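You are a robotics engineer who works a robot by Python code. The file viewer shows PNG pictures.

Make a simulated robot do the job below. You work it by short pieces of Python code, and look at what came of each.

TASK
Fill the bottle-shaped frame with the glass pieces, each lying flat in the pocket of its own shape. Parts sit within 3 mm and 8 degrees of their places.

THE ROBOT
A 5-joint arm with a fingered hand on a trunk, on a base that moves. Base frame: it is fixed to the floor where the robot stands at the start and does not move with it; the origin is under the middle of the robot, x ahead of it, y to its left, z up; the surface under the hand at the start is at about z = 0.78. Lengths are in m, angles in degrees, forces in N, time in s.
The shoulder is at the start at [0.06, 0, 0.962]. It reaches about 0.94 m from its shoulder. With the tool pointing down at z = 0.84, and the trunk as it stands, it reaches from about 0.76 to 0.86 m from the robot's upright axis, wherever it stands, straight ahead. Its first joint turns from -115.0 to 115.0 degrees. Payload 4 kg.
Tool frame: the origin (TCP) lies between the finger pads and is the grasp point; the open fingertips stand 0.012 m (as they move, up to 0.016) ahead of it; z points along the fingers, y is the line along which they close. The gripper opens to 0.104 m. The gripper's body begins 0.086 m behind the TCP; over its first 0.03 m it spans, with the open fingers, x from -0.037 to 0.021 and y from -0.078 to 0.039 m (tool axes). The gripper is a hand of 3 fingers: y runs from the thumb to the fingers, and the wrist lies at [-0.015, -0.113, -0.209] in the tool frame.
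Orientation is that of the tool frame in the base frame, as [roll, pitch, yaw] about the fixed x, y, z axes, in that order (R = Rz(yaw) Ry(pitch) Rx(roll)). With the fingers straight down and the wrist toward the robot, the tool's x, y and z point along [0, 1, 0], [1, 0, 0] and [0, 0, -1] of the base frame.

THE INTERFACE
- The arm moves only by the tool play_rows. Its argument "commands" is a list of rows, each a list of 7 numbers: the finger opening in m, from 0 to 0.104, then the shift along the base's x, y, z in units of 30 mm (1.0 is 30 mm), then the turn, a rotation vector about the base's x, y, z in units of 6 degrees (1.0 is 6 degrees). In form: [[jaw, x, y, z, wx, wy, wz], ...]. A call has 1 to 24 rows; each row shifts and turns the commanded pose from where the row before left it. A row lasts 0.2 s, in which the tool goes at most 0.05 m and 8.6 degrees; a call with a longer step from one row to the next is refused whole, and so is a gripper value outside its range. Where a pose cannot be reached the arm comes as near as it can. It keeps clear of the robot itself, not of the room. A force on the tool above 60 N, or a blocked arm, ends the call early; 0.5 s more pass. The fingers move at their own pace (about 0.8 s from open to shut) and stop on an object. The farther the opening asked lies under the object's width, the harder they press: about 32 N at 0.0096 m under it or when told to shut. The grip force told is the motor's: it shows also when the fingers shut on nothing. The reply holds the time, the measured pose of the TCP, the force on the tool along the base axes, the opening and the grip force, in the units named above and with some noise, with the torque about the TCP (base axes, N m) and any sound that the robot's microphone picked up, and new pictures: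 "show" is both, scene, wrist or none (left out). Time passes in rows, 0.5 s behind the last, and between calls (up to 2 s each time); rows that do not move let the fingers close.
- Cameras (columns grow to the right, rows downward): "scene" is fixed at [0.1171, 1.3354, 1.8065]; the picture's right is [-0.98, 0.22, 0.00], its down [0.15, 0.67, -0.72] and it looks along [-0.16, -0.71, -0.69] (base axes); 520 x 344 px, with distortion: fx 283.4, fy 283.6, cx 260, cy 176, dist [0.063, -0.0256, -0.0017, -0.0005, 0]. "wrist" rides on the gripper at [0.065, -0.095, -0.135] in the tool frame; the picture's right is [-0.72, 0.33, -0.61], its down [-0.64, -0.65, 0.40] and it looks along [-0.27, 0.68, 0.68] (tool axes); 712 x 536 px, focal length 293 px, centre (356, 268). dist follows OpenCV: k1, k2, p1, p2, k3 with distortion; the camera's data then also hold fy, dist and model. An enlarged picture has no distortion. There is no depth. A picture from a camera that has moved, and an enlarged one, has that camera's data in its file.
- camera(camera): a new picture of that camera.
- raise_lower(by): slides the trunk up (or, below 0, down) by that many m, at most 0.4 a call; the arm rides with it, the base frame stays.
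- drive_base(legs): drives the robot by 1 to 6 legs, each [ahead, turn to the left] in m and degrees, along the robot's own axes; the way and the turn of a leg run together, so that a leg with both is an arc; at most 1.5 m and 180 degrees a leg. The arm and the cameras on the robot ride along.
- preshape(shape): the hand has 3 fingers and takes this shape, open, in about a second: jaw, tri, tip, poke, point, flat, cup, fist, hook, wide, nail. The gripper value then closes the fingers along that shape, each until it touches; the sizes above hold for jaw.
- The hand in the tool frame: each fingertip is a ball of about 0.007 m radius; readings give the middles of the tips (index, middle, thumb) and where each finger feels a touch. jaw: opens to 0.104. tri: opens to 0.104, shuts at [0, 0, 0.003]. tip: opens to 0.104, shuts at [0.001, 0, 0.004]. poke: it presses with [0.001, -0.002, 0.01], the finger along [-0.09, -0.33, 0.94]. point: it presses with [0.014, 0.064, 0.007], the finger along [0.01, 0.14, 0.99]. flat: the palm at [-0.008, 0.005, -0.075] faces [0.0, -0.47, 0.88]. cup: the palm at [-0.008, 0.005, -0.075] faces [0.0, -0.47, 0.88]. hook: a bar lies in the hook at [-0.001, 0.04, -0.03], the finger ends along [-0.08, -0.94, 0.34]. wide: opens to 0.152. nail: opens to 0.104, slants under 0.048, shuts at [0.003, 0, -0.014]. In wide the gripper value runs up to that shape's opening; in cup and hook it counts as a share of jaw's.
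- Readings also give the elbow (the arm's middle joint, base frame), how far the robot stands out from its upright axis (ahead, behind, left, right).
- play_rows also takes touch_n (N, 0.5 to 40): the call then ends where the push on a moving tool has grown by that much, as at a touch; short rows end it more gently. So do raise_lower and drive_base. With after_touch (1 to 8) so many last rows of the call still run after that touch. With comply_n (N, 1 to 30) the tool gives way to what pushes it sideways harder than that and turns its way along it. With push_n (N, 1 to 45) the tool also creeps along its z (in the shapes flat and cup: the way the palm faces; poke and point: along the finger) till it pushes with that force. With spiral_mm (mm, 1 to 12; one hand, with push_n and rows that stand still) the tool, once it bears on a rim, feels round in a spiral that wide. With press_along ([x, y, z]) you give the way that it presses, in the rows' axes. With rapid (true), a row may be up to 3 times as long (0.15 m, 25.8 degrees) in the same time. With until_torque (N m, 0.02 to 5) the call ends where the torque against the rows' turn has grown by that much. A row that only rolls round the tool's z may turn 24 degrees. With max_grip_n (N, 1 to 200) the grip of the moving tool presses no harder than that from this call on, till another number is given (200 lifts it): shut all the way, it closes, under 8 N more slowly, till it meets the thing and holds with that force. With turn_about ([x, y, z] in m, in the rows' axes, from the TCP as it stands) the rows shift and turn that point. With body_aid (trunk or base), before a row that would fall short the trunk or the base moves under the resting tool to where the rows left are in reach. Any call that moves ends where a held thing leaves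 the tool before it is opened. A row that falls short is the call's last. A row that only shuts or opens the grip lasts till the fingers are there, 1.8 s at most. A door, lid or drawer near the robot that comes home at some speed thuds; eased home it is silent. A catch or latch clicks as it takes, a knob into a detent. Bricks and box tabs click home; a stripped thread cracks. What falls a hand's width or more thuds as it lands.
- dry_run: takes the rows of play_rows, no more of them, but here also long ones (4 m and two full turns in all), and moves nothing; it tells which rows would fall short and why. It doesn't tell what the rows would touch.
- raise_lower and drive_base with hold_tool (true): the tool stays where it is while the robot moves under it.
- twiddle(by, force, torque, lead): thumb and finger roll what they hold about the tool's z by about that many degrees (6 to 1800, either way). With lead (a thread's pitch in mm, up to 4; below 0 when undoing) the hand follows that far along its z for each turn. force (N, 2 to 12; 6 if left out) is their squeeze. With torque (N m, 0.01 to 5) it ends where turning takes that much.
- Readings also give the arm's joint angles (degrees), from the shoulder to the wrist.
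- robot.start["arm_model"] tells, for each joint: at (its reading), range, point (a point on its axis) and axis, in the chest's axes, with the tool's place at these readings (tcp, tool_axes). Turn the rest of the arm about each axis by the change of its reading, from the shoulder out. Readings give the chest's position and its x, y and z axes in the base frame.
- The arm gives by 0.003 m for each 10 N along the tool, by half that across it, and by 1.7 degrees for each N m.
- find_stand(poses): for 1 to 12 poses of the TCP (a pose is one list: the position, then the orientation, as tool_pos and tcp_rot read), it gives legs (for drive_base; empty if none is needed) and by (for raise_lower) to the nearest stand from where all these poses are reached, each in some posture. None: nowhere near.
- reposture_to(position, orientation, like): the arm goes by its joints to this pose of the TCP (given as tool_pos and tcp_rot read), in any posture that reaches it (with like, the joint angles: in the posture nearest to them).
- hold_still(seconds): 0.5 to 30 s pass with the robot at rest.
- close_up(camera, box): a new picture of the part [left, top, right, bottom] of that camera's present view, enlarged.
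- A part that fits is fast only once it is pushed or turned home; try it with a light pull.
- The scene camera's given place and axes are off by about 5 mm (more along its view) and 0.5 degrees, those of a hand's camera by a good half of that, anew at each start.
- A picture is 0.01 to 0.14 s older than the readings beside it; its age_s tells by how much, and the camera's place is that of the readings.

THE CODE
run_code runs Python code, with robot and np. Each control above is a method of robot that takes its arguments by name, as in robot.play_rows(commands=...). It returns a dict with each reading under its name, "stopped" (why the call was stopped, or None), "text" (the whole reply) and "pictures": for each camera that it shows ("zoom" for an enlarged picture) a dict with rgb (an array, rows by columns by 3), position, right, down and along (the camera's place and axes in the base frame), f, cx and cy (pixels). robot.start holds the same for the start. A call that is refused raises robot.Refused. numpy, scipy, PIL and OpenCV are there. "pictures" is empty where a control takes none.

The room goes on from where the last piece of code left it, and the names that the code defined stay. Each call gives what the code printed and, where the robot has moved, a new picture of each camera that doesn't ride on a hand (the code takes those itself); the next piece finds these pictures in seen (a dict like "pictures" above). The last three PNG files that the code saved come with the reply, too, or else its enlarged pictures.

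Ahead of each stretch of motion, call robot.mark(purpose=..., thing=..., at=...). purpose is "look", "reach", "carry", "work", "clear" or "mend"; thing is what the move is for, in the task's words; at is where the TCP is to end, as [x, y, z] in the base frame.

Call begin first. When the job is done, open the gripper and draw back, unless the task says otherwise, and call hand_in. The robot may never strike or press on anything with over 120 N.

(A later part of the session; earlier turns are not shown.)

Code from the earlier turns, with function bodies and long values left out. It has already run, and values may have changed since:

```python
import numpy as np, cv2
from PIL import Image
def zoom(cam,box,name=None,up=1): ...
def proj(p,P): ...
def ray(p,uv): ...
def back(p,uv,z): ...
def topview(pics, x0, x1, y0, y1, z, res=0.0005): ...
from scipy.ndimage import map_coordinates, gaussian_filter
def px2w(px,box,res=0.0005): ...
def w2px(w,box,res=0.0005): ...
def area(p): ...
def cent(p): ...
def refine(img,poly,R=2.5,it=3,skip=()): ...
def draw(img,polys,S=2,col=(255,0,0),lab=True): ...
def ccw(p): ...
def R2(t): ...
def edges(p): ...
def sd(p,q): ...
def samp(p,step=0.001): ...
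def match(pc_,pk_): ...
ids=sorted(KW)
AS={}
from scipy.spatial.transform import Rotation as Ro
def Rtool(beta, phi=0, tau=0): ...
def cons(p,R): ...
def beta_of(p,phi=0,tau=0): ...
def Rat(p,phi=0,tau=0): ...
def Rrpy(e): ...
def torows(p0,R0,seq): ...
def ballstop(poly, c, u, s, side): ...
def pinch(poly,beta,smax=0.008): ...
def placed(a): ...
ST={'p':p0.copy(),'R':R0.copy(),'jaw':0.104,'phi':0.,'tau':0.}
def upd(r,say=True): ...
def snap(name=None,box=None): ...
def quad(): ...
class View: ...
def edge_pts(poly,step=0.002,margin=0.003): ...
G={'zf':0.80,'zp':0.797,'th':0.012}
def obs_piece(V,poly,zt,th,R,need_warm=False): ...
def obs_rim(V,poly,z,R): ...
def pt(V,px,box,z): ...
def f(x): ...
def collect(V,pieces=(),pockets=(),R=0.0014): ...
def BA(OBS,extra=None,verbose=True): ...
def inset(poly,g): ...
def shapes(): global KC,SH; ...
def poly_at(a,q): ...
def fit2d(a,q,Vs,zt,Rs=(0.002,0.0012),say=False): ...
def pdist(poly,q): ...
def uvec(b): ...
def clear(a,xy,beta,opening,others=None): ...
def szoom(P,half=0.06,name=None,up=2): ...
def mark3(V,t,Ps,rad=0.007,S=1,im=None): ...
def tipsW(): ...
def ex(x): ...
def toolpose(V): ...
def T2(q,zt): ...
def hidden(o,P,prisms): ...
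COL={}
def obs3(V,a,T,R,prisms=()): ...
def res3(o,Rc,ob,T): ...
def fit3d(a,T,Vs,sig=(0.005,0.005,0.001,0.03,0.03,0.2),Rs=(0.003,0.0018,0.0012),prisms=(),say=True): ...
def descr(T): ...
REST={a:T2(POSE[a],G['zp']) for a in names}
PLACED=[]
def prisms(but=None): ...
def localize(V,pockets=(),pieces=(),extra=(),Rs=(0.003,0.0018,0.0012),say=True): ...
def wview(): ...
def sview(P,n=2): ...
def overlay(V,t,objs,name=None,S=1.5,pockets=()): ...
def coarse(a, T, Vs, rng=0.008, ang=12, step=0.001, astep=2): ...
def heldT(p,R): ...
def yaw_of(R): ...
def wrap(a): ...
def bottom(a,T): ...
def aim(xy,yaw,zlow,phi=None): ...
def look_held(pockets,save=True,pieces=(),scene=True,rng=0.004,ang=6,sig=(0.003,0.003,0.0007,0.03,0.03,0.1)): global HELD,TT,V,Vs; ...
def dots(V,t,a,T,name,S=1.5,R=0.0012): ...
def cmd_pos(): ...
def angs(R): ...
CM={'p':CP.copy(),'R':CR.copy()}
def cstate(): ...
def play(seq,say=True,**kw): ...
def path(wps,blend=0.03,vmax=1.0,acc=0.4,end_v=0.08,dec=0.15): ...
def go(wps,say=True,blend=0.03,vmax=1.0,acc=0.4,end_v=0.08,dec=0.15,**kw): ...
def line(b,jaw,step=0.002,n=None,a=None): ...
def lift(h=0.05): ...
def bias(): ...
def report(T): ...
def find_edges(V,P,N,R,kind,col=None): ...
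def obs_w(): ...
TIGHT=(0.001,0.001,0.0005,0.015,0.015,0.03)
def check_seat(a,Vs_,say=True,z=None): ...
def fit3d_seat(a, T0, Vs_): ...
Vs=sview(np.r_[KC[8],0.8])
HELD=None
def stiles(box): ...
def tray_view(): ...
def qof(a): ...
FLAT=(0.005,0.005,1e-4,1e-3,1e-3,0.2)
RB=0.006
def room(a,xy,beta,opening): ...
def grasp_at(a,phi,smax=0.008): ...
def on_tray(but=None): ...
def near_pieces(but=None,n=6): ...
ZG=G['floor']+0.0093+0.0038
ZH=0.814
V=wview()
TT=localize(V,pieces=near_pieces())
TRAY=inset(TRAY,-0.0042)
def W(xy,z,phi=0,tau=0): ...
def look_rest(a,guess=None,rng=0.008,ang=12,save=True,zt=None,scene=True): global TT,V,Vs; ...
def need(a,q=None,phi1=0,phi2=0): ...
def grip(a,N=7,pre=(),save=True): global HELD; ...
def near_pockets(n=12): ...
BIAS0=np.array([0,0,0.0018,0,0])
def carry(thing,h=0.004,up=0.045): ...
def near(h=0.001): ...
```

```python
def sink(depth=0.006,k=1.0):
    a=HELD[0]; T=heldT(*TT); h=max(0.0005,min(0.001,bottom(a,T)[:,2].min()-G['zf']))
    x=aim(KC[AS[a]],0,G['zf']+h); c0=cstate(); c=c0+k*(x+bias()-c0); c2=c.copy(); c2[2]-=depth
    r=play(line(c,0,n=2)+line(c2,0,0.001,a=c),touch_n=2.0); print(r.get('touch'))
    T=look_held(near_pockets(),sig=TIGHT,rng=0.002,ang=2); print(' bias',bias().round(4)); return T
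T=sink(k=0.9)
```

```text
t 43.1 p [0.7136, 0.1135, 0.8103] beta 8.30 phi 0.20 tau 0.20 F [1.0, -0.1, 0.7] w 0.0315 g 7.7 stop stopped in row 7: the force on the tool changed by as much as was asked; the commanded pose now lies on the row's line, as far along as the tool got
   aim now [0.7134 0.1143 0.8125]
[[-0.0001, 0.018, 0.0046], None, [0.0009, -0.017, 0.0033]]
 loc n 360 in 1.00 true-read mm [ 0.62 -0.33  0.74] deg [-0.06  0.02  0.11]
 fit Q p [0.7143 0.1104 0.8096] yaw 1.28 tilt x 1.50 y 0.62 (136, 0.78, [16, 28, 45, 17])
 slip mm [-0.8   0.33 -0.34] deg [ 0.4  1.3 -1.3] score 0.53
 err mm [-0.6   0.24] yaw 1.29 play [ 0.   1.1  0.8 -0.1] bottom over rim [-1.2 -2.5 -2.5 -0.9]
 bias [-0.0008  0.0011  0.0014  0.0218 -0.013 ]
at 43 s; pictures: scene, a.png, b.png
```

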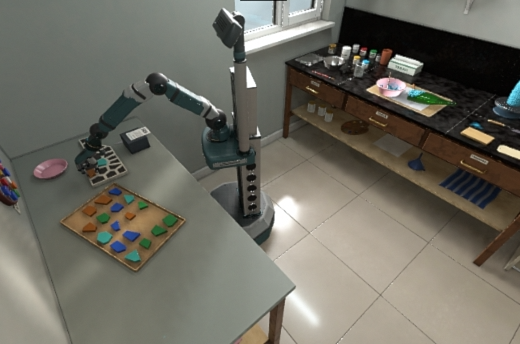

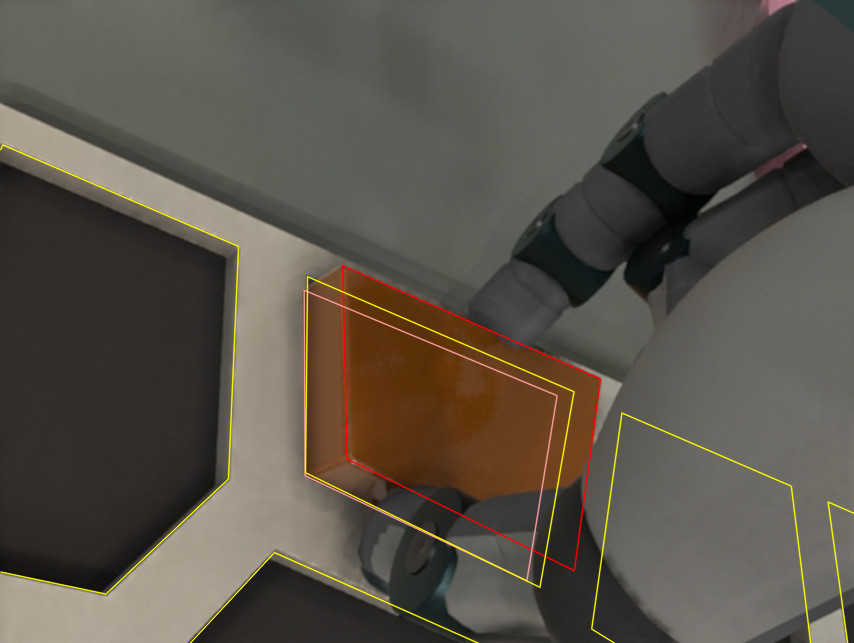

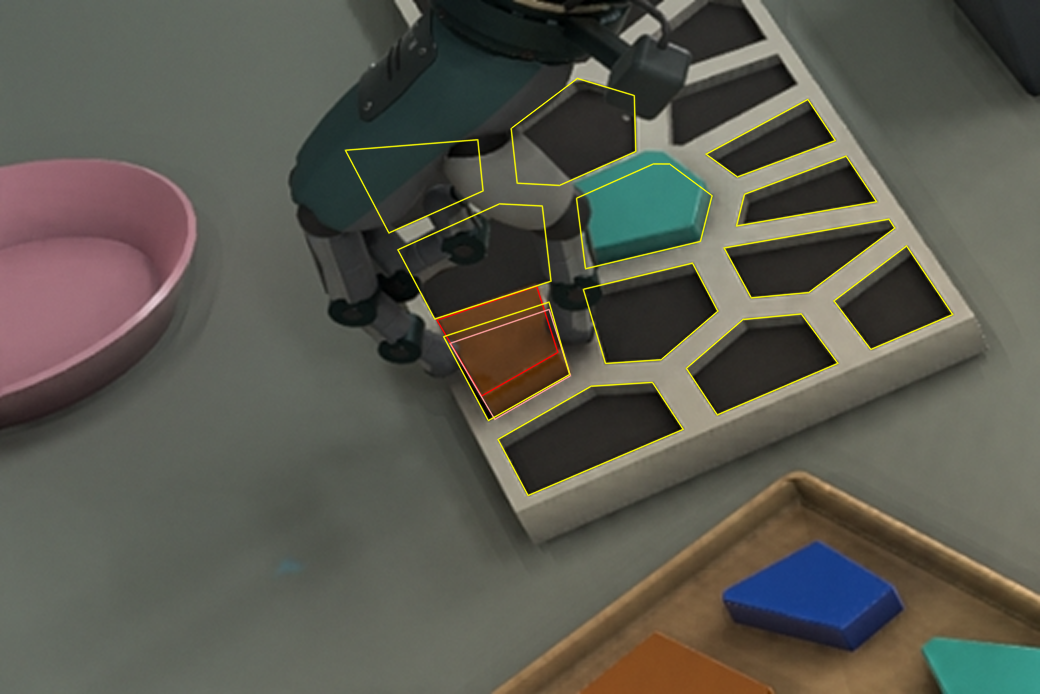

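```python
def obs_top(V,a,T,R,pr=()):
    # edges of the top face only: far ones against the background, near ones as a step of shade
    p,Rm=T; poly=SH[a]; idx,q,n=edge_pts(poly,0.0015,0.003); o_=(V.pose()[0]-p)@Rm
    fac=((o_[:2]-q)*n).sum(1)/o_[2]; P=np.c_[q,0*fac]@Rm.T+p; N=np.c_[n,0*fac]@Rm.T
    cols,okc=V.color(np.c_[q*0.6,0*fac]@Rm.T+p); k=okc&((cols@COL[a])/np.maximum(np.linalg.norm(cols,axis=1),1)>0.96)
    if k.sum()<5: return None
    o,ok,co=find_edges(V,P,N,R,'piece',np.median(cols[k],0)); ok&=fac<0.02
    oo=np.arange(-R-0.0008,R+0.00081,0.0001); c,okk=V.color(P[:,None]+oo[None,:,None]*N[:,None])
    c=gaussian_filter(c,(0,2,0)); g=np.zeros((len(P),len(oo)-8))
    for i in set(idx): m=idx==i; cc=gaussian_filter(c[m],(1.5,0,0),mode='nearest'); g[m]=np.linalg.norm(cc[:,8:]-cc[:,:-8],axis=-1)
    kk=np.argmax(g,1); ar=np.arange(len(P)); o2=oo[4:-4][kk]; ci=c[:,0]
    ok2=okk.all(1)&(fac>0.35)&(g[ar,kk]>5)&(np.abs(o2)<R)&((ci@COL[a])/np.maximum(np.linalg.norm(ci,axis=1),1)>0.96)
    o=np.where(ok2,o2+0.0002,o); ok|=ok2
    if pr: ok&=~hidden(V.pose()[0],P,pr)
    if ok.sum()<2: return None
    t,nn,d,L=edges(poly); i=idx[ok]
    return V.uv(P+o[:,None]*N)[ok],nn[i],d[i],0*o[ok],i
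def check_seat(a,Vs_,say=True,T0=None):
    global obs3
    T0=T0 or (np.r_[KC[AS[a]],G['zs']],np.eye(3)); keep=obs3; obs3=obs_top
    try: T,info=fit3d(a,T0,Vs_,sig=(0.0007,0.0007,0.002,0.05,0.05,0.03),Rs=(0.002,0.0014,0.001),prisms=prisms(a),say=False)
    finally: obs3=keep
    top=np.c_[SH[a],0*SH[a][:,0]]@T[1].T+T[0]
    if say: print(' seat',a,'d mm',((T[0][:2]-KC[AS[a]])*1000).round(2),'yaw %.1f'%yaw_of(T[1]),'top over rim',((top[:,2]-G['zf'])*1000).round(1),info)
    return T
def release(thing,more=0.008):
    global HELD,V,Vs,TT
    a=HELD[0]; robot.mark(purpose='clear',thing=thing,at=[float(v) for v in CM['p']])
    r=play(line(cstate(),round(ST['r']['width']+more,4),n=1)); print(r.get('touch'))
    HELD=None; REST[a]=(np.r_[KC[AS[a]],G['zs']],np.eye(3)); PLACED.append(a)
    V=wview(); TT=localize(V,near_pockets()); Vs=sview(np.r_[KC[AS[a]],0.81]); T=check_seat(a,[V,Vs]); REST[a]=T
    t=snap(box=[235,245,415,415]); Image.fromarray(t['rgb']).save('a.png')
    Image.fromarray(cv2.resize(Vs.tiles[0]['rgb'][70:290,110:410],None,fx=3,fy=3,interpolation=cv2.INTER_CUBIC)).save('b.png')
release('glass piece (orange, for pocket 4)')
check_seat('O',[Vs]); check_seat('Q',[Vs]);
```

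```text
t 44.5 p [0.7135, 0.1137, 0.8107] beta 8.40 phi 0.20 tau 0.20 F [0.6, -0.1, -0.1] w 0.0399 g 0.1 stop None
None
 loc n 364 in 0.98 true-read mm [ 0.55 -0.33  0.68] deg [-0.06  0.01  0.02]
 seat Q d mm [0.45 0.44] yaw -0.7 top over rim [6.3 8.  7.5 5.5] (107, 0.79, [1, 31, 37, 16])
 seat O d mm [-0.63 -0.4 ] yaw 0.7 top over rim [7.  6.9 7.2 7.3 7.8 7.7] (64, 0.95, [13, 16, 0, 15, 0, 17])
 seat Q d mm [0.65 0.27] yaw -0.5 top over rim [6.1 7.8 7.4 5.4] (67, 0.88, [0, 19, 24, 16])
at 44 s; pictures: scene, a.png, b.png
```

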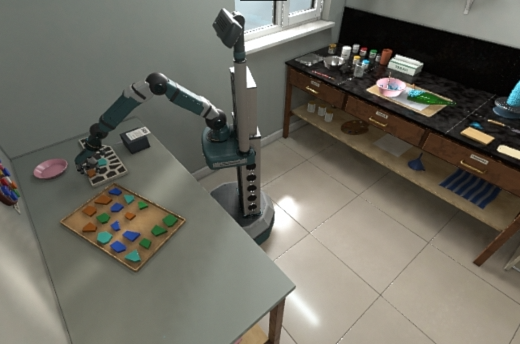

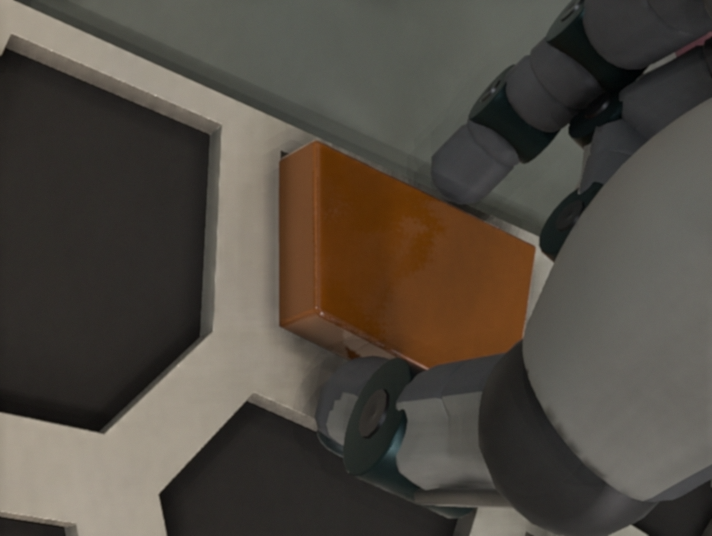

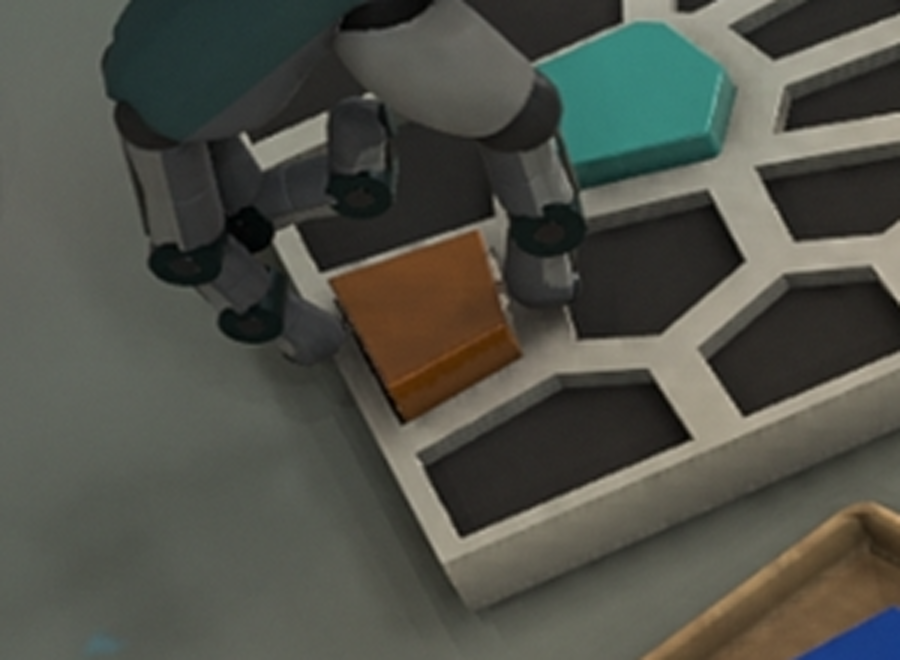

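```python
G['zs']=G['zf']+0.007
def seat_search(a,Vs_,say=True):
    # try the flat seat and seats hung on each side
    global obs3
    res=[]; keep=obs3; obs3=obs_top
    try:
        for d in [None]+list(range(0,360,45)):
            if d is None: T0=(np.r_[KC[AS[a]],G['zs']],np.eye(3))
            else:
                u=uvec(d); s=SH[a]@u; t=0.005/np.ptp(s); T0=(np.r_[KC[AS[a]]+0.0005*u,G['zs']-s.min()*t],Ro.from_rotvec(np.r_[u[1],-u[0],0]*t).as_matrix())
            T,info=fit3d(a,T0,Vs_,sig=(0.001,0.001,0.002,0.05,0.05,0.03),Rs=(0.0015,0.001),prisms=prisms(a),say=False)
            if info: res.append((info[0]*info[1],d,T,info))
    finally: obs3=keep
    res.sort(key=lambda r:-r[0])
    for sc,d,T,info in res[:2]+[r for r in res[2:] if r[1] is None]:
        top=np.c_[SH[a],0*SH[a][:,0]]@T[1].T+T[0]
        if say: print(' seat',a,d,'d mm',((T[0][:2]-KC[AS[a]])*1000).round(1),'yaw %.1f'%yaw_of(T[1]),'top over rim',((top[:,2]-G['zf'])*1000).round(1),info)
    return res[0][2]
T=seat_search('Q',[V,Vs]); print(SH['Q'].round(3))
t=snap(box=[235,245,415,415]); Tf=(np.r_[KC[4],G['zs']],np.eye(3))
Image.fromarray(np.hstack([overlay(V,t,[('Q',Tf)],None,1.2,[4]),overlay(V,t,[('Q',T)],None,1.2,[4])])).save('a.png')
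Image.fromarray(np.hstack([overlay(Vs,Vs.tiles[0],[('Q',x_)],None,5,[4])[650:1150,1000:1600] for x_ in (Tf,T)])).save('b.png')
```

```text
seat Q 180 d mm [ 0.8 -0.6] yaw -0.6 top over rim [9.2 7.2 6.6 9.2] (138, 0.81, [5, 21, 60, 26])
 seat Q 90 d mm [ 0.9 -0.7] yaw -0.5 top over rim [9.  6.9 6.6 9.2] (136, 0.8, [6, 15, 59, 29])
 seat Q None d mm [0.4 0.5] yaw -0.7 top over rim [6.3 8.  7.6 5.6] (108, 0.83, [6, 31, 37, 16])
[[-0.023  0.015]
 [-0.008 -0.029]
 [ 0.026 -0.018]
 [ 0.001  0.034]]
at 44 s; pictures: a.png, b.png
```

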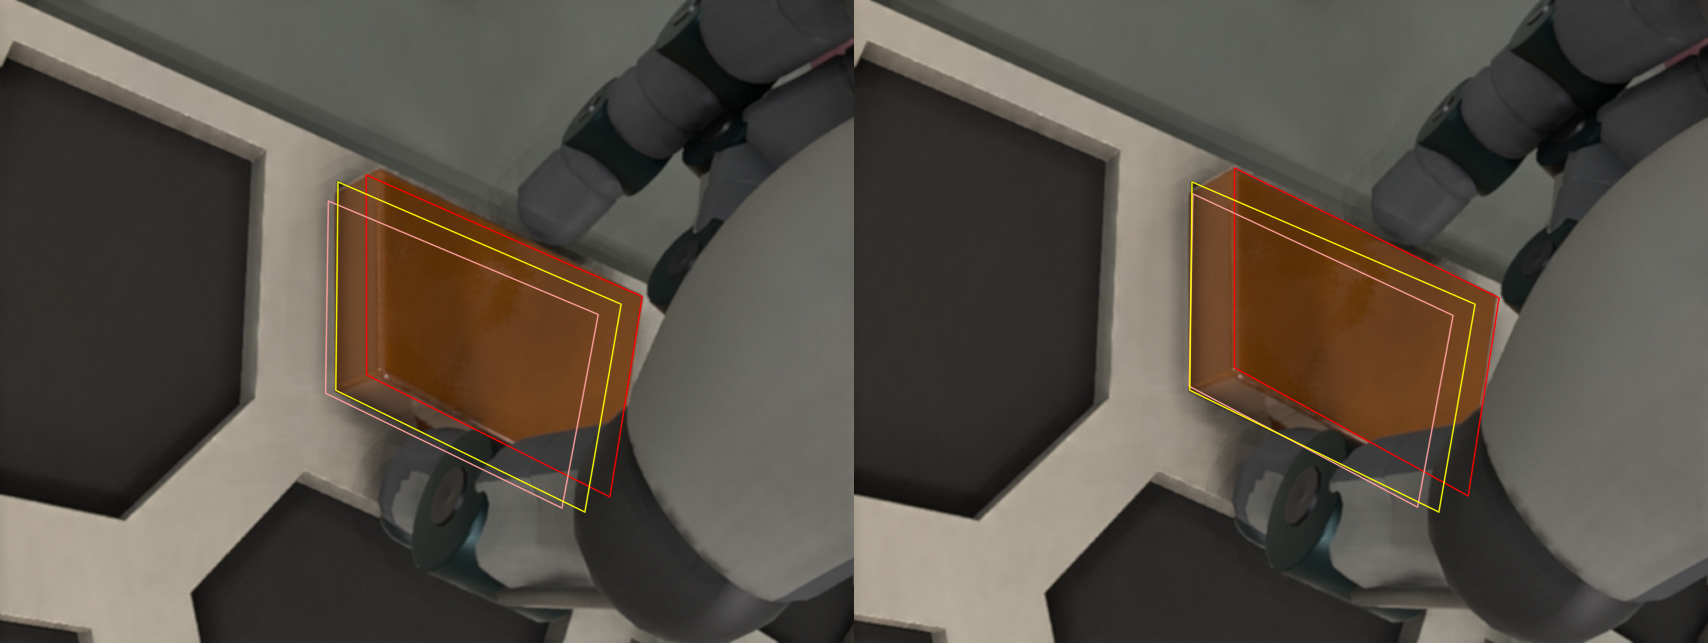

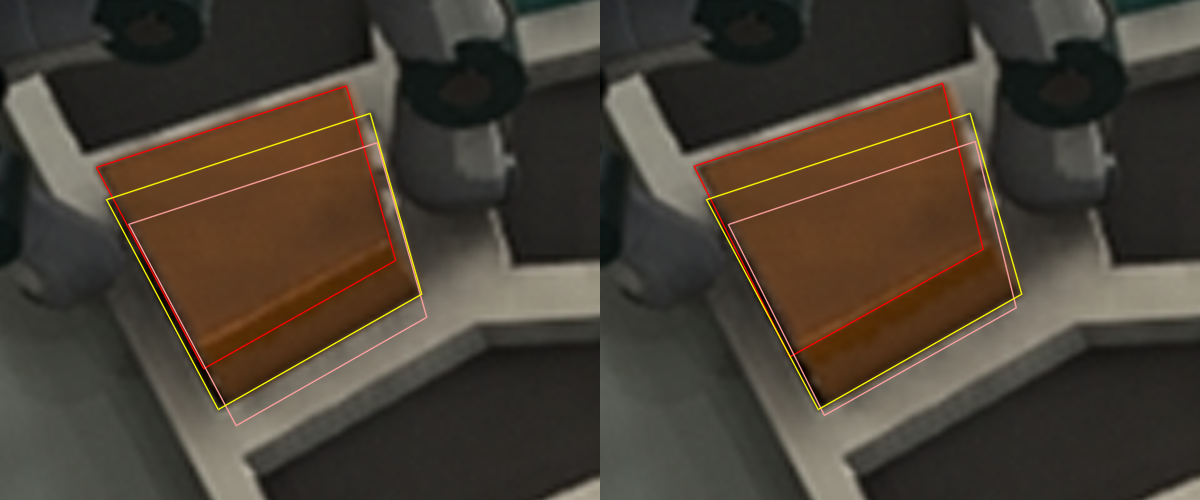

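```python
robot.mark(purpose='mend',thing='glass piece (orange, for pocket 4)',at=list(CM['p']+[0.006,-0.002,0]))
c=cstate(); c2=c.copy(); c2[:2]+=0.007*uvec(-15); c2[2]+=0.0007
r=play(line(c2,ST['jaw'],0.001),touch_n=2.0); print(r.get('touch'))
def look_seat(a,search=True):
    global V,Vs,TT
    V=wview(); TT=localize(V,near_pockets()); Vs=sview(np.r_[KC[AS[a]],0.81]); T=seat_search(a,[V,Vs]) if search else check_seat(a,[V,Vs]); REST[a]=T
    Tf=(np.r_[KC[AS[a]],G['zs']],np.eye(3)); t=snap(box=[235,245,415,415])
    def top(V_,t,S):
        im=cv2.resize(t['rgb'],None,fx=S,fy=S,interpolation=cv2.INTER_CUBIC)
        for u in (np.array([t['cx'],t['cy']])+t['f']*V_.uv(np.c_[SH[a],0*SH[a][:,0]]+Tf[0]))*S-0.5: cv2.circle(im,(int(round(u[0])),int(round(u[1]))),2,(255,255,0),-1)
        return im
    A_=top(V,t,1); B_=top(Vs,Vs.tiles[0],4); h,w=B_.shape[:2]; B_=B_[h//2-268:h//2+268,w//2-330:w//2+330]
    Image.fromarray(np.hstack([A_,B_])).save('a.png')
look_seat('Q')
```

```text
t 46.2 p [0.7186, 0.1131, 0.8125] beta 8.30 phi 0.10 tau 0.20 F [-0.6, 0.2, 0.0] w 0.0404 g 0.1 stop None
[None, None, [0.0013, -0.0206, 0.0053]]
 loc n 349 in 0.95 true-read mm [ 1.05 -1.47 -0.53] deg [-0.07 -0.01  0.04]
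 seat Q None d mm [ 0.8 -0.1] yaw -0.5 top over rim [6.1 7.4 7.  5.4] (134, 0.81, [3, 26, 61, 18])
 seat Q 135 d mm [0.7 0.1] yaw -0.5 top over rim [6.3 7.7 7.1 5.6] (132, 0.82, [3, 30, 59, 16])
at 46 s; pictures: scene, a.png
```

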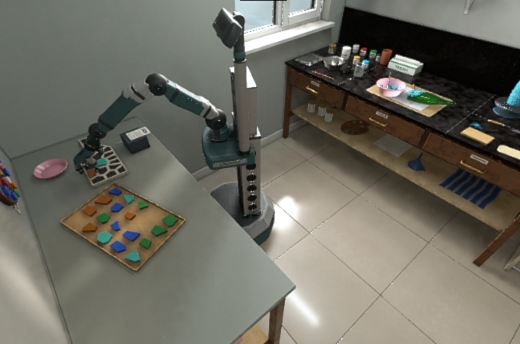

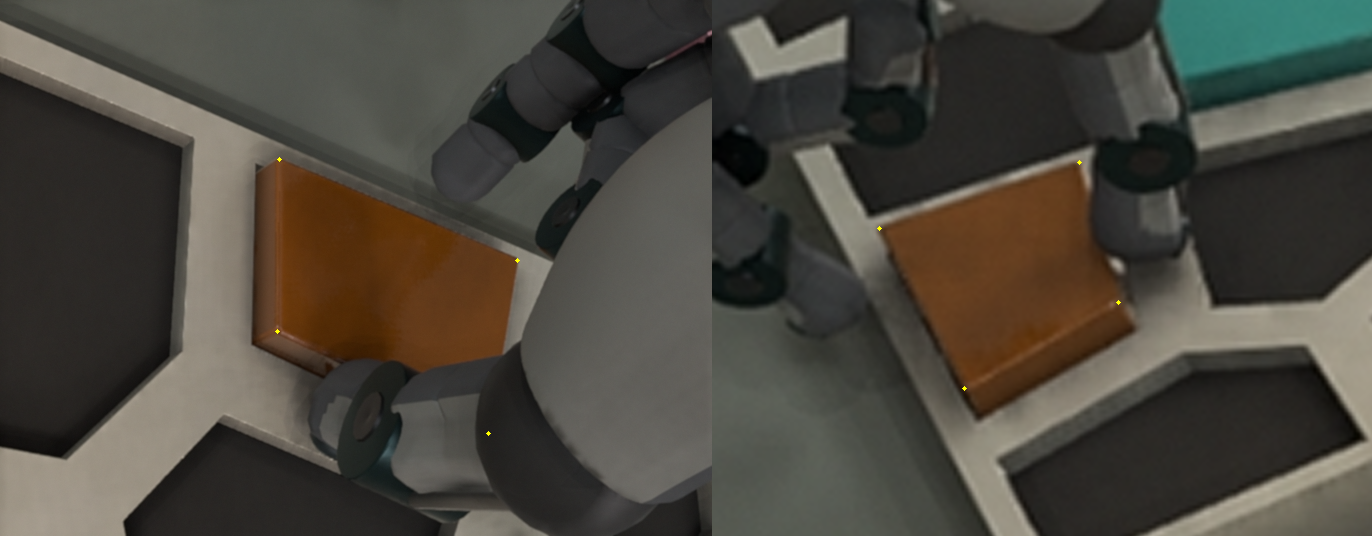

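```python
G['zs']=G['zf']+0.0067
import matplotlib; matplotlib.use('Agg'); import matplotlib.pyplot as plt
fig,ax=plt.subplots(6,3,figsize=(18,16)); ax=ax.ravel()
for i,a in enumerate(on_tray()):
    q=qof(a); b=beta_of([*q[:2],0.8]); nd=need(a); ts=np.arange(-200,201,2.); o=[]
    for t in ts:
        poly=poly_at(a,q+[0,0,t]); c=cent(poly); f_=ballstop(poly,c,uvec(b),0,1); t_=ballstop(poly,c,uvec(b),0,-1); o.append((f_[1],-t_[1],(f_[0]+t_[0]-2*RB)*1000))
    o=np.array(o); ax[i].plot(ts,o); ax[i].axvline(0,c='k'); ax[i].axvline(nd,c='r'); ax[i].set_title('%s->%d need %.0f'%(a,AS[a],nd)); ax[i].grid(); ax[i].set_ylim(-70,75)
plt.tight_layout(); plt.savefig('a.png',dpi=90); plt.close()
```

```text
Traceback (most recent call last):
  File "code45", line 3, in <module>
    import matplotlib; matplotlib.use('Agg'); import matplotlib.pyplot as plt
    ^^^^^^^^^^^^^^^^^
ModuleNotFoundError: No module named 'matplotlib'
at 46 s; pictures: none, as the robot has not moved
```

```python
def profile(a,ts,q=None):
    q=qof(a) if q is None else q; b=beta_of([*q[:2],0.8]); o=[]
    for t in ts:
        poly=poly_at(a,q+[0,0,t]); c=cent(poly); f_=ballstop(poly,c,uvec(b),0,1); t_=ballstop(poly,c,uvec(b),0,-1); o.append((f_[1],-t_[1],(f_[0]+t_[0]-2*RB)*1000))
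    return np.array(o)
im=np.full((6*230,3*620,3),255,np.uint8)
for i,a in enumerate(on_tray()):
    ts=np.arange(-200,201,2.); o=profile(a,ts); nd=need(a); x0,y0=(i%3)*620+310,(i//3)*230+120
    for v in (-45,0,45): cv2.line(im,(x0-300,int(y0-v*1.5)),(x0+300,int(y0-v*1.5)),(200,200,200),1)
    for v in range(-180,181,30): cv2.line(im,(int(x0+v*1.5),y0-100),(int(x0+v*1.5),y0+100),(225,225,225) if v else (0,0,0),1)
    cv2.line(im,(int(x0+nd*1.5),y0-100),(int(x0+nd*1.5),y0+100),(255,0,0),2)
    for k,c in enumerate([(0,0,255),(255,130,0),(0,160,0)]): cv2.polylines(im,[np.c_[x0+ts*1.5,y0-o[:,k]*1.5].astype(np.int32)],False,c,2)
    cv2.putText(im,'%s->%d need %.0f'%(a,AS[a],nd),(x0-300,y0+100),cv2.FONT_HERSHEY_SIMPLEX,0.7,(0,0,0),2)
Image.fromarray(im).save('a.png')
```

```text
at 46 s; pictures: a.png
```

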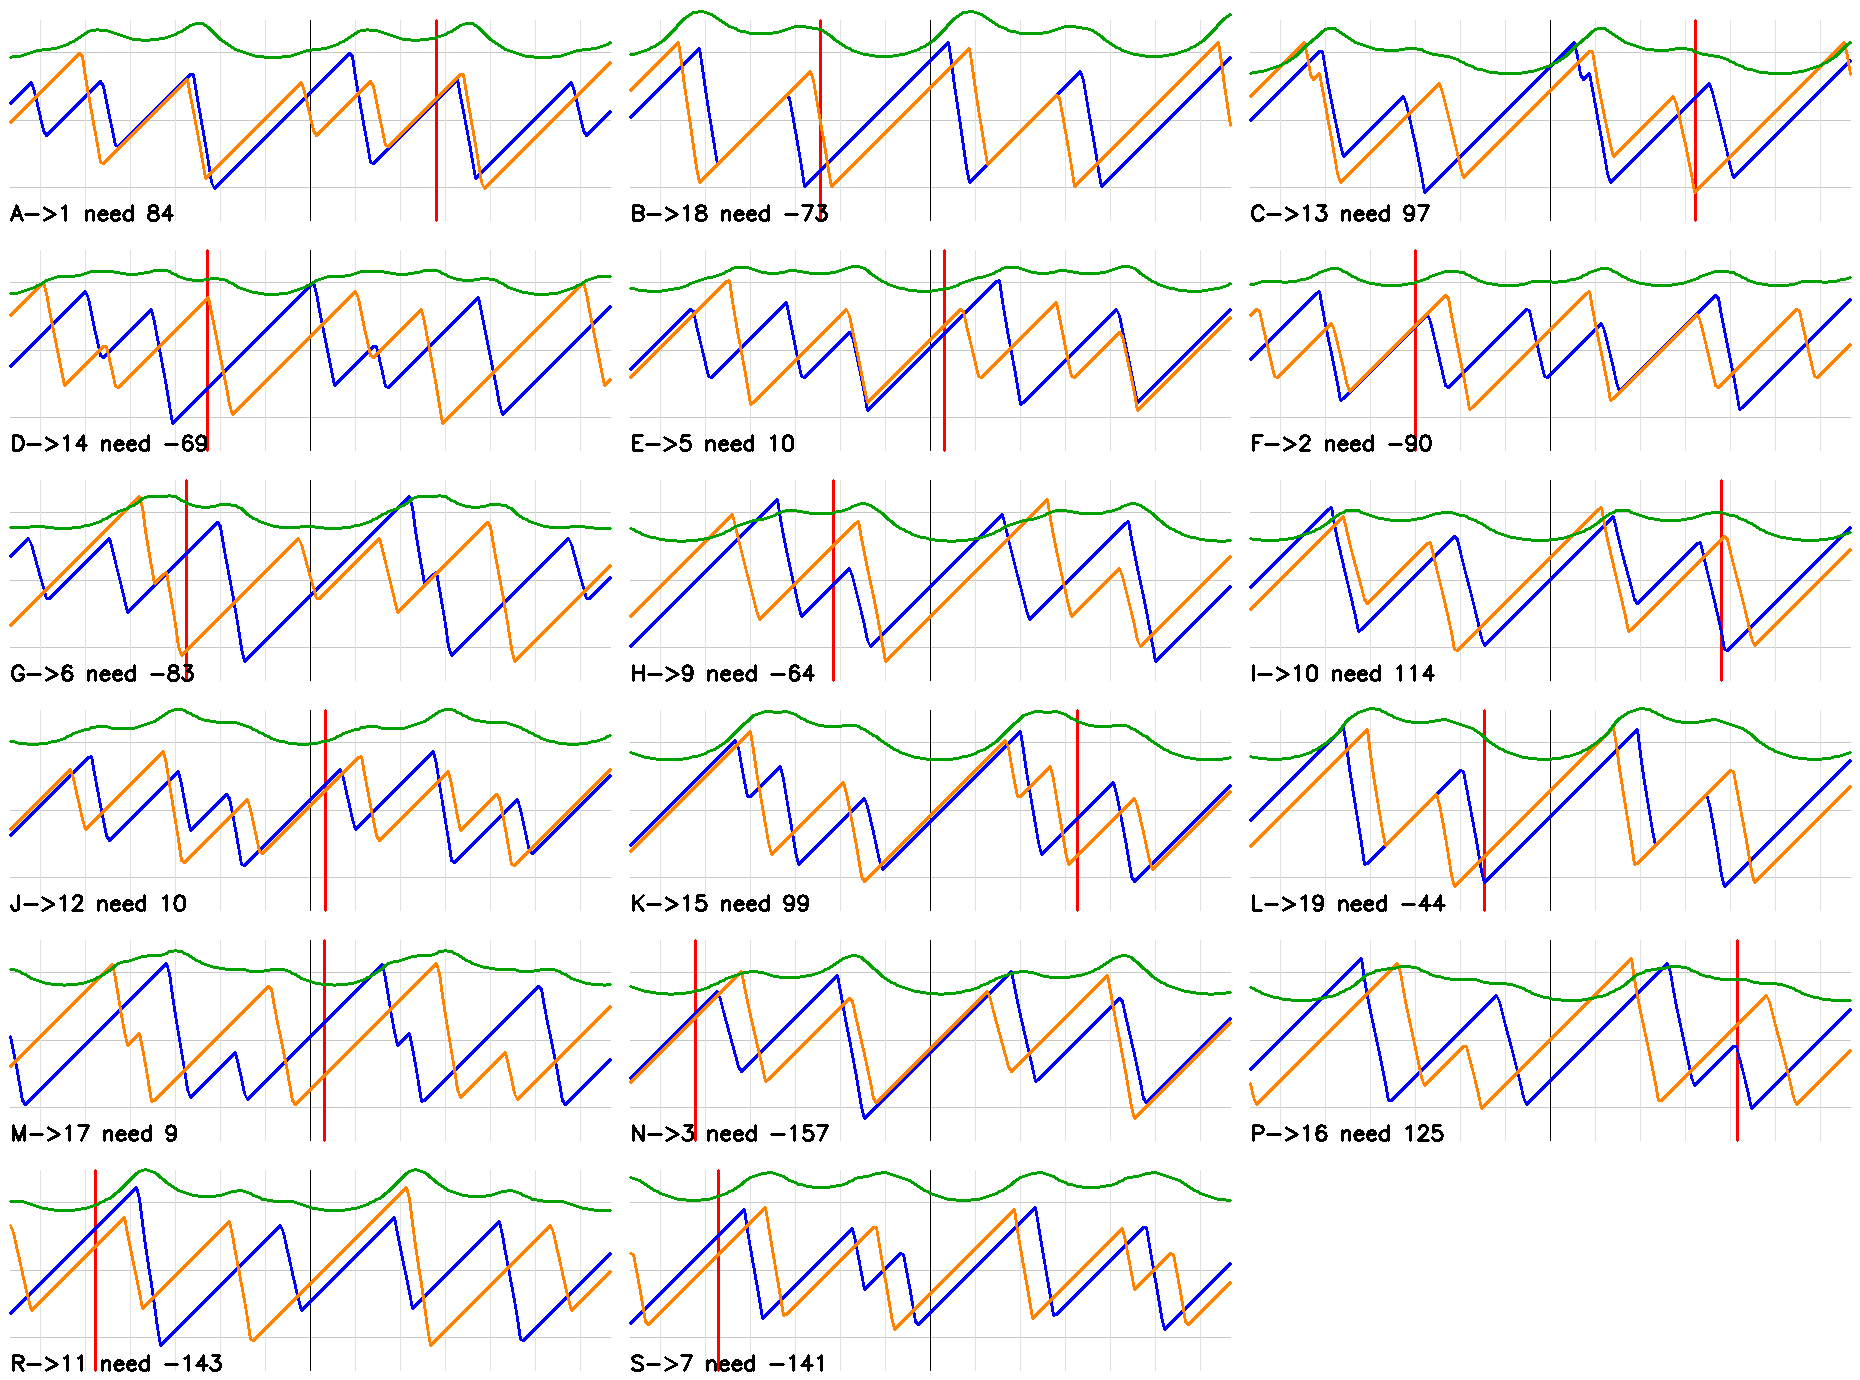

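```python
def spin_room(a,xy):
    rad=np.linalg.norm(SH[a],axis=1).max(); wmax=max(np.ptp(SH[a]@uvec(d)) for d in range(0,180,10)); u=uvec(beta_of([*xy,0.8]))
    obs=[poly_at(b,qof(b)) for b in on_tray(a)]
    def dist(q): return min([pdist(p,q) for p in obs]+[-sd(TRAY,q[None])[0]])
    return min(dist(xy)-rad,dist(xy+u*(wmax/2+0.008))-0.010,dist(xy-u*(wmax/2+0.008))-0.013)
def spin_spot(a,want=0.006,rng=0.10):
    c=qof(a)[:2]; g=np.arange(-rng,rng+1e-6,0.005); P=np.stack(np.meshgrid(g,g),-1).reshape(-1,2); P=P[np.argsort(np.linalg.norm(P,axis=1))]; best=(-1,None)
    for d in P:
        if sd(TRAY,(c+d)[None])[0]>-0.035: continue
        s=spin_room(a,c+d)
        if s>=want: return c+d,s
        if s>best[0]: best=(s,c+d)
    return best[1],best[0]
for a in 'RSP':
    xy,b,w,ang,rm,s=grasp_at(a,0); print(a,xy.round(4),'w %.4f ang %.0f'%(w,ang),room(a,xy,b,w+0.007),spin_spot(a))
```

```text
R [0.385 0.542] w 0.0413 ang 21 [(10.4, 'N'), (3.6, 'S')] (array([0.41216047, 0.5146597 ]), np.float64(0.00791760968039115))
S [0.3355 0.4982] w 0.0510 ang 28 [(-0.2, 'R'), (-12.3, 'rim')] (array([0.40954842, 0.47153629]), np.float64(0.007232345099490715))
P [0.4601 0.3795] w 0.0276 ang 27 [(22.5, 'I'), (-2.3, 'rim')] (array([0.44825037, 0.4228413 ]), np.float64(0.0063443438201739415))
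at 46 s; pictures: none, as the robot has not moved
```

```python
def approach(a,thing,phi=0,extra=0.008,first=None,shift=0.0):
    global V,TT,GP
    xy,b,w,ang,rm,s=grasp_at(a,phi); op=round(w+extra,4); xy=xy+shift*uvec(b); GP=(xy,b,op,phi)
    print(a,xy.round(4),'w %.4f ang %.0f s %.3f'%(w,ang,s),room(a,xy,b,op))
    robot.mark(purpose='reach',thing=thing,at=[float(xy[0]),float(xy[1]),ZG])
    l=list(lift(0.045))
    if first is not None: l[0]+=first[0]; l[1]+=first[1]
    r=go([l,(*xy,0.85,phi,0,op),(*xy,ZH+0.001,phi,0,op)],blend=[0.025,0.03])
    V=wview(); TT=localize(V,pieces=near_pieces()); print(' bias',bias().round(4))
def cmdW(xy,z,phi=0,tau=0): b=bias(); return np.r_[xy,z,phi,tau]+np.r_[b[:2]*0.7,0.0016,0,0]
approach('R','glass piece (green, for pocket 11)',first=(-0.008,0))
Vs=sview(np.r_[KC[4],0.81]); check_seat('Q',[Vs]); snap('a.png',[200,200,480,480]);
```

```text
R [0.385 0.542] w 0.0413 ang 21 s -0.001 [(9.9, 'N'), (3.2, 'S')]
t 50.1 p [0.3853, 0.5423, 0.8144] beta 57.70 phi -0.10 tau 0.20 F [0.4, 0.3, -0.4] w 0.049 g 0.1 stop None
   read-aim mm [ 0.3  0.3 -0.6]
 loc n 257 in 0.88 true-read mm [-0.68  0.6  -0.23] deg [0.12 0.02 0.08]
 bias [ 0.0004 -0.0009  0.0008  0.0197 -0.1105]
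 seat Q d mm [0.72 0.35] yaw -0.3 top over rim [6.5 7.8 7.4 5.9] (68, 1.0, [0, 19, 33, 16])
at 50 s; pictures: scene, a.png
```

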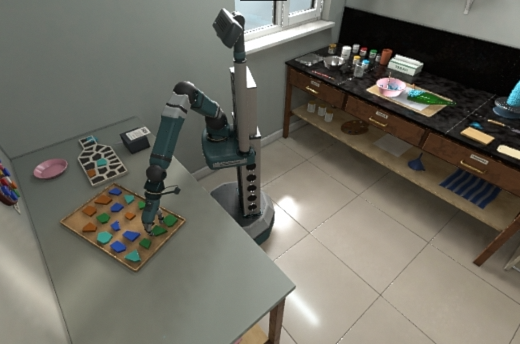

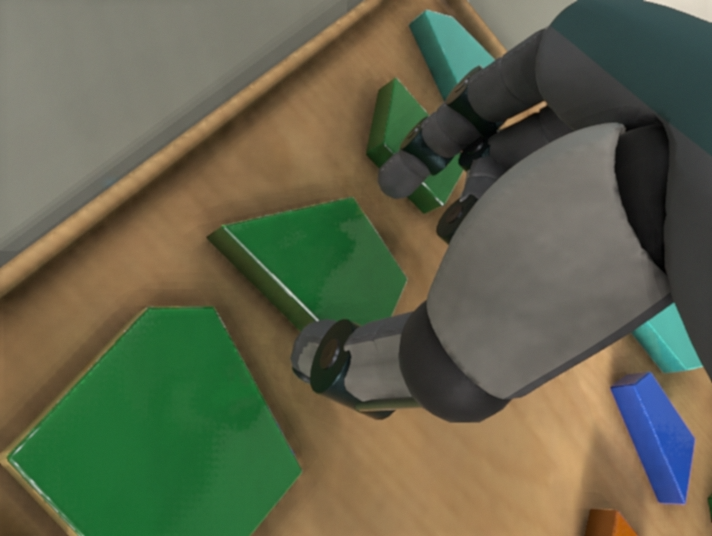

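```python
def slide_to(a,spot,thing,N=5,dz=-0.0005):
    xy,b,op,phi=GP; c1=cmdW(xy,ZG+dz,phi); seq=line(c1,op,0.005)
    seq+=[(c1[:3],Rat(c1[:3],c1[3],c1[4]),op),(c1[:3],Rat(c1[:3],c1[3],c1[4]),0.0)]
    r=play(seq,max_grip_n=N); print(r.get('touch'))
    if spot is None: return qof(a)
    robot.mark(purpose='carry',thing=thing,at=[float(spot[0]),float(spot[1]),ZG])
    q=qof(a); c2=c1.copy(); db=beta_of([*spot,0.8],phi)-b; c2[:2]+=spot+R2(np.radians(db))@(xy-q[:2])-xy
    m=(c1+c2)/2; m[2]+=0.003
    go([(*m,0),(*c2,0)],vmax=0.4,blend=0.05)
    return np.r_[spot,q[2]+db]
def roll(a,deg,thing,force=3,guess=None,ang=None):
    q=qof(a) if guess is None else guess
    robot.mark(purpose='work',thing=thing,at=[float(v) for v in CM['p']])
    r=upd(robot.twiddle(by=-deg,force=force)); ST['jaw']=r['width']; print([ (k,r[k]) for k in r if k in('fingers rolled','strokes','stopped','touch','fingertips')],r['text'].split('\n')[-1])
    look_rest(a,np.r_[TT[0][:2]*0+ST['p'][:2],q[2]+deg/2],0.012,ang or (abs(deg)/2+25))
    print(' turned %.1f, still needs %.1f'%(wrap(qof(a)[2]-q[2]),need(a)),'piece-tool mm',(TT[1].T@(REST[a][0]-TT[0])*1000).round(1))
th='glass piece (green, for pocket 11)'
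g_=slide_to('R',np.array([0.415,0.508]),th)
roll('R',-60,th,guess=g_)
```

```text
t 52.1 p [0.3851, 0.5414, 0.8005] beta 57.70 phi -0.10 tau 0.20 F [-0.3, 0.2, 0.3] w 0.0384 g 5.7 stop None
[[0.002, 0.0212, 0.0035], None, [-0.0013, -0.0211, 0.003]]
t 53.2 p [0.4175, 0.5104, 0.8004] beta 53.50 phi 0.20 tau 0.20 F [0.7, -0.6, 0.1] w 0.0375 g 4.6 stop None
   read-aim mm [-0.8  0.8 -0.2]
t 62.1 p [0.4176, 0.5103, 0.8007] beta 53.50 phi 0.20 tau 0.20 F [0.3, 0.0, 0.2] w 0.0412 g 0.0 stop None
[('stopped', None), ('fingertips', [[0.0066, 0.0287, 0.0039], [-0.0092, -0.004, -0.0498], [-0.0068, -0.0302, 0.004]]), ('fingers rolled', 58.0), ('strokes', 4)] strokes: 4
 loc n 299 in 0.94 true-read mm [0.22 1.19 0.75] deg [-0.1  -0.14  0.01]
 fit R p [0.4274 0.5165 0.7983] yaw -159.37 tilt x -0.00 y 0.00 (75, 0.93, [0, 0, 53, 17])
  score 0.30
 turned 1.7, still needs -145.4 piece-tool mm [-4.8  9.7  3.1]
at 62 s; pictures: scene, a.png, b.png
```

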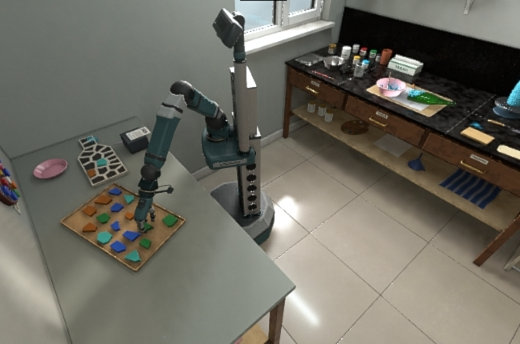

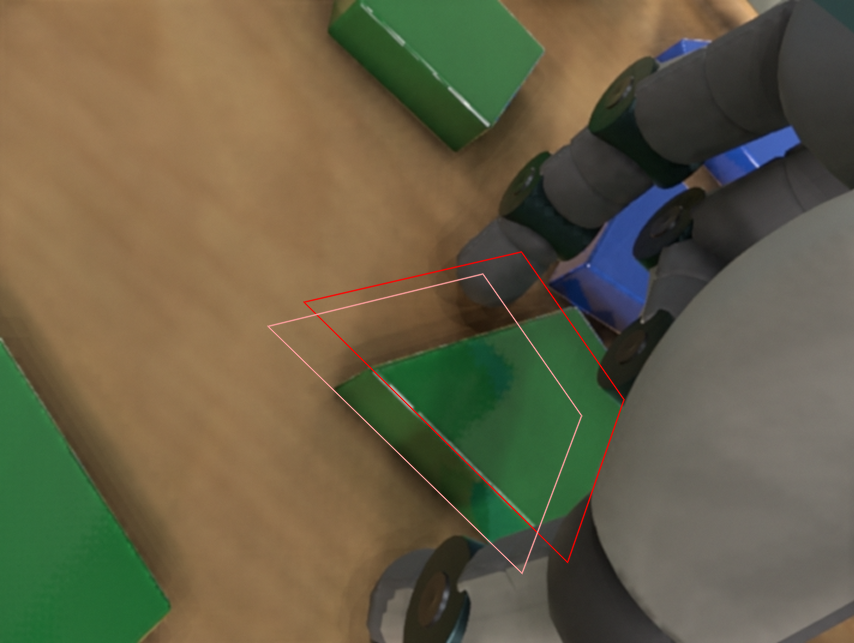

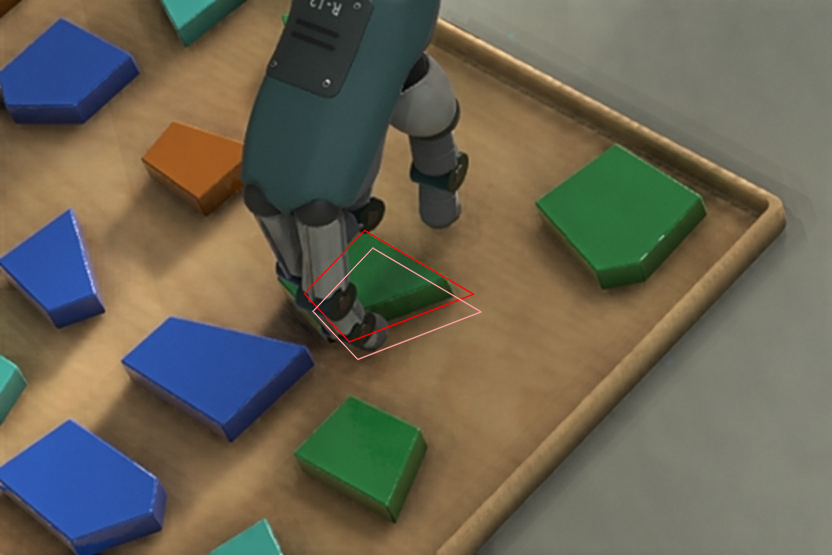

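```python
look_rest('R',np.r_[0.43,0.50,-160],0.015,20); print(need('R'))
for b in 'LI': T0,sc=coarse(b,REST[b],[Vs],0.004,6); T,_=fit3d(b,T0,[Vs],sig=FLAT,Rs=(0.0018,0.0012),prisms=prisms(b)); print(qof(b))
def psi2phi(psi): return -np.degrees(np.arcsin(np.clip(np.tan(np.radians(psi))/1.327,-1,1)))
SC={}
def scores(a):
    # pinch quality against the closing axis' heading in the piece's own (seated) frame
    if a not in SC: SC[a]=(np.array([pinch(SH[a],d,0.011)[0] for d in range(0,360,2)]),np.array([pinch(SH[a],d,0.007)[0] for d in range(0,360,2)]))
    return SC[a]
def plan(a,nd=None,d0=None,pm=41,top=4,nmax=3):
    nd=need(a) if nd is None else nd; q=qof(a); d0=beta_of([*q[:2],0.8])-q[2] if d0 is None else d0
    S1,S2=scores(a); sg=np.sign(nd); out=[]
    ts=np.arange(-2*int((abs(nd)+pm)/2),2*int((abs(nd)+pm)/2)+1,2); sc=lambda t,S:S[int(round((d0-t)/2))%180]
    pen=lambda s:max(0,s-14)**2*0.25+s*0.3; pp=lambda p:max(0,abs(p)-30)**2*0.12
    cand=[t for t in ts if sc(t,S1)<=27]
    def rec(rho,hist,cost):
        if len(hist)>=nmax: return
        for t in cand:
            if abs(rho-t)>pm or (hist and sg*(t-hist[-1][0])<16): continue
            c=cost+25+pen(sc(t,S1))+pp(rho-t)
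            if abs(nd-t)<=pm:
                h=hist+[(t,rho-t,nd-t,sc(t,S1))]
                if abs(nd-t)<=37: out.append((c+pen(sc(t,S2))+2*pp(nd-t)+0.3*abs(nd-t),h,None))
                bp=min((pen(sc(nd-p,S2))+pp(p)+0.3*abs(p),p) for p in range(-36,37,2))
                out.append((c+pp(nd-t)+22+bp[0],h,(bp[1],round(sc(nd-bp[1],S2)))))
            else:
                for e in (32,37,pm):
                    if sg*(t+sg*e-rho)>10: rec(t+sg*e,hist+[(t,rho-t,sg*e,sc(t,S1))],c+pp(e))
    rec(0,[],0); out.sort(key=lambda o:o[0]); seen=set(); res=[]
    for c,h,f in out:
        k=(len(h),f is None)
        if k not in seen: seen.add(k); res.append((round(c),[(round(x[1]),round(x[2]),round(x[3])) for x in h],f))
    return res[:top]
for a in on_tray():
    print(a,AS[a],'need %.0f'%need(a))
    for p in plan(a,top=2): print('    ',p)
```

```text
loc n 292 in 0.95 true-read mm [0.23 1.19 0.75] deg [-0.1  -0.14  0.  ]
 fit R p [0.4383 0.5061 0.7983] yaw -159.54 tilt x 0.00 y -0.00 (106, 0.98, [6, 45, 53, 0])
  score 0.48
-146.58349148262238
 fit L p [0.4903 0.5393 0.7983] yaw 110.32 tilt x 0.01 y 0.02 (78, 0.9, [6, 1, 25, 38])
[  0.49024302   0.5390575  110.34910992]
 fit I p [0.5063 0.4307 0.7983] yaw -70.16 tilt x -0.01 y -0.01 (66, 0.89, [9, 22, 11, 17])
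[  0.50640067   0.43069103 -70.05532413]
A 1 need 84
     (81, [(14, 37, 16), (-35, 26, 14)], None)
     (95, [(14, 37, 16), (-35, 26, 14)], (10, 4))
B 18 need -73
     (64, [(38, -35, 17)], None)
     (72, [(32, -32, 11), (34, 25, 14)], None)
C 13 need 97
     (114, [(16, 41, 20), (-41, 31, 16)], None)
     (129, [(18, 41, 18), (-41, 33, 18)], (20, 10))
D 14 need -69
     (97, [(32, -37, 23)], None)
     (121, [(28, -41, 19)], (-36, 25))
E 5 need 10
     (31, [(2, 12, 4)], None)
     (53, [(4, 14, 3)], (8, 8))
F 2 need -90
     (65, [(28, -32, 15), (32, 2, 14)], None)
     (87, [(28, -32, 15), (32, 2, 14)], (14, 2))
G 6 need -83
     (136, [(14, -41, 25), (39, 11, 18)], None)
     (153, [(14, -41, 25), (39, 11, 18)], (16, 12))
H 9 need -64
     (94, [(-8, -41, 17), (39, 8, 16)], None)
     (114, [(-6, -37, 19), (39, 6, 18)], (10, 14))
I 10 need 114
     (99, [(-2, 41, 18), (-37, 34, 7)], None)
     (111, [(0, 37, 16), (-33, 32, 16), (16, 28, 13)], None)
J 12 need 10
     (31, [(6, 16, 2)], None)
     (53, [(6, 16, 2)], (8, 9))
K 15 need 99
     (135, [(-28, 41, 24), (-41, -11, 18)], None)
     (148, [(-24, 41, 20), (-41, -7, 22)], (-16, 14))
L 19 need -44
     (47, [(10, -34, 14)], None)
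     (67, [(10, -34, 14)], (32, 13))
M 17 need 9
     (47, [(-14, -5, 18)], None)
     (69, [(-14, -5, 18)], (-6, 18))
N 3 need -157
     (131, [(10, -41, 18), (39, -37, 15), (33, 3, 14)], None)
     (153, [(10, -41, 18), (39, -32, 15), (36, 1, 16)], (6, 12))
P 16 need 125
     (150, [(-26, 41, 26), (-41, 17, 19)], None)
     (153, [(-22, 41, 22), (-41, 21, 23)], (4, 9))
R 11 need -147
     (166, [(-2, -37, 16), (37, -41, 19), (41, 7, 20)], None)
     (180, [(-2, -37, 16), (37, -41, 19), (41, 7, 20)], (14, 14))
S 7 need -141
     (146, [(-10, -41, 19), (41, -37, 7), (39, 7, 16)], None)
     (166, [(-10, -41, 19), (39, -37, 9), (39, 5, 18)], (10, 14))
at 62 s; pictures: a.png, b.png
```

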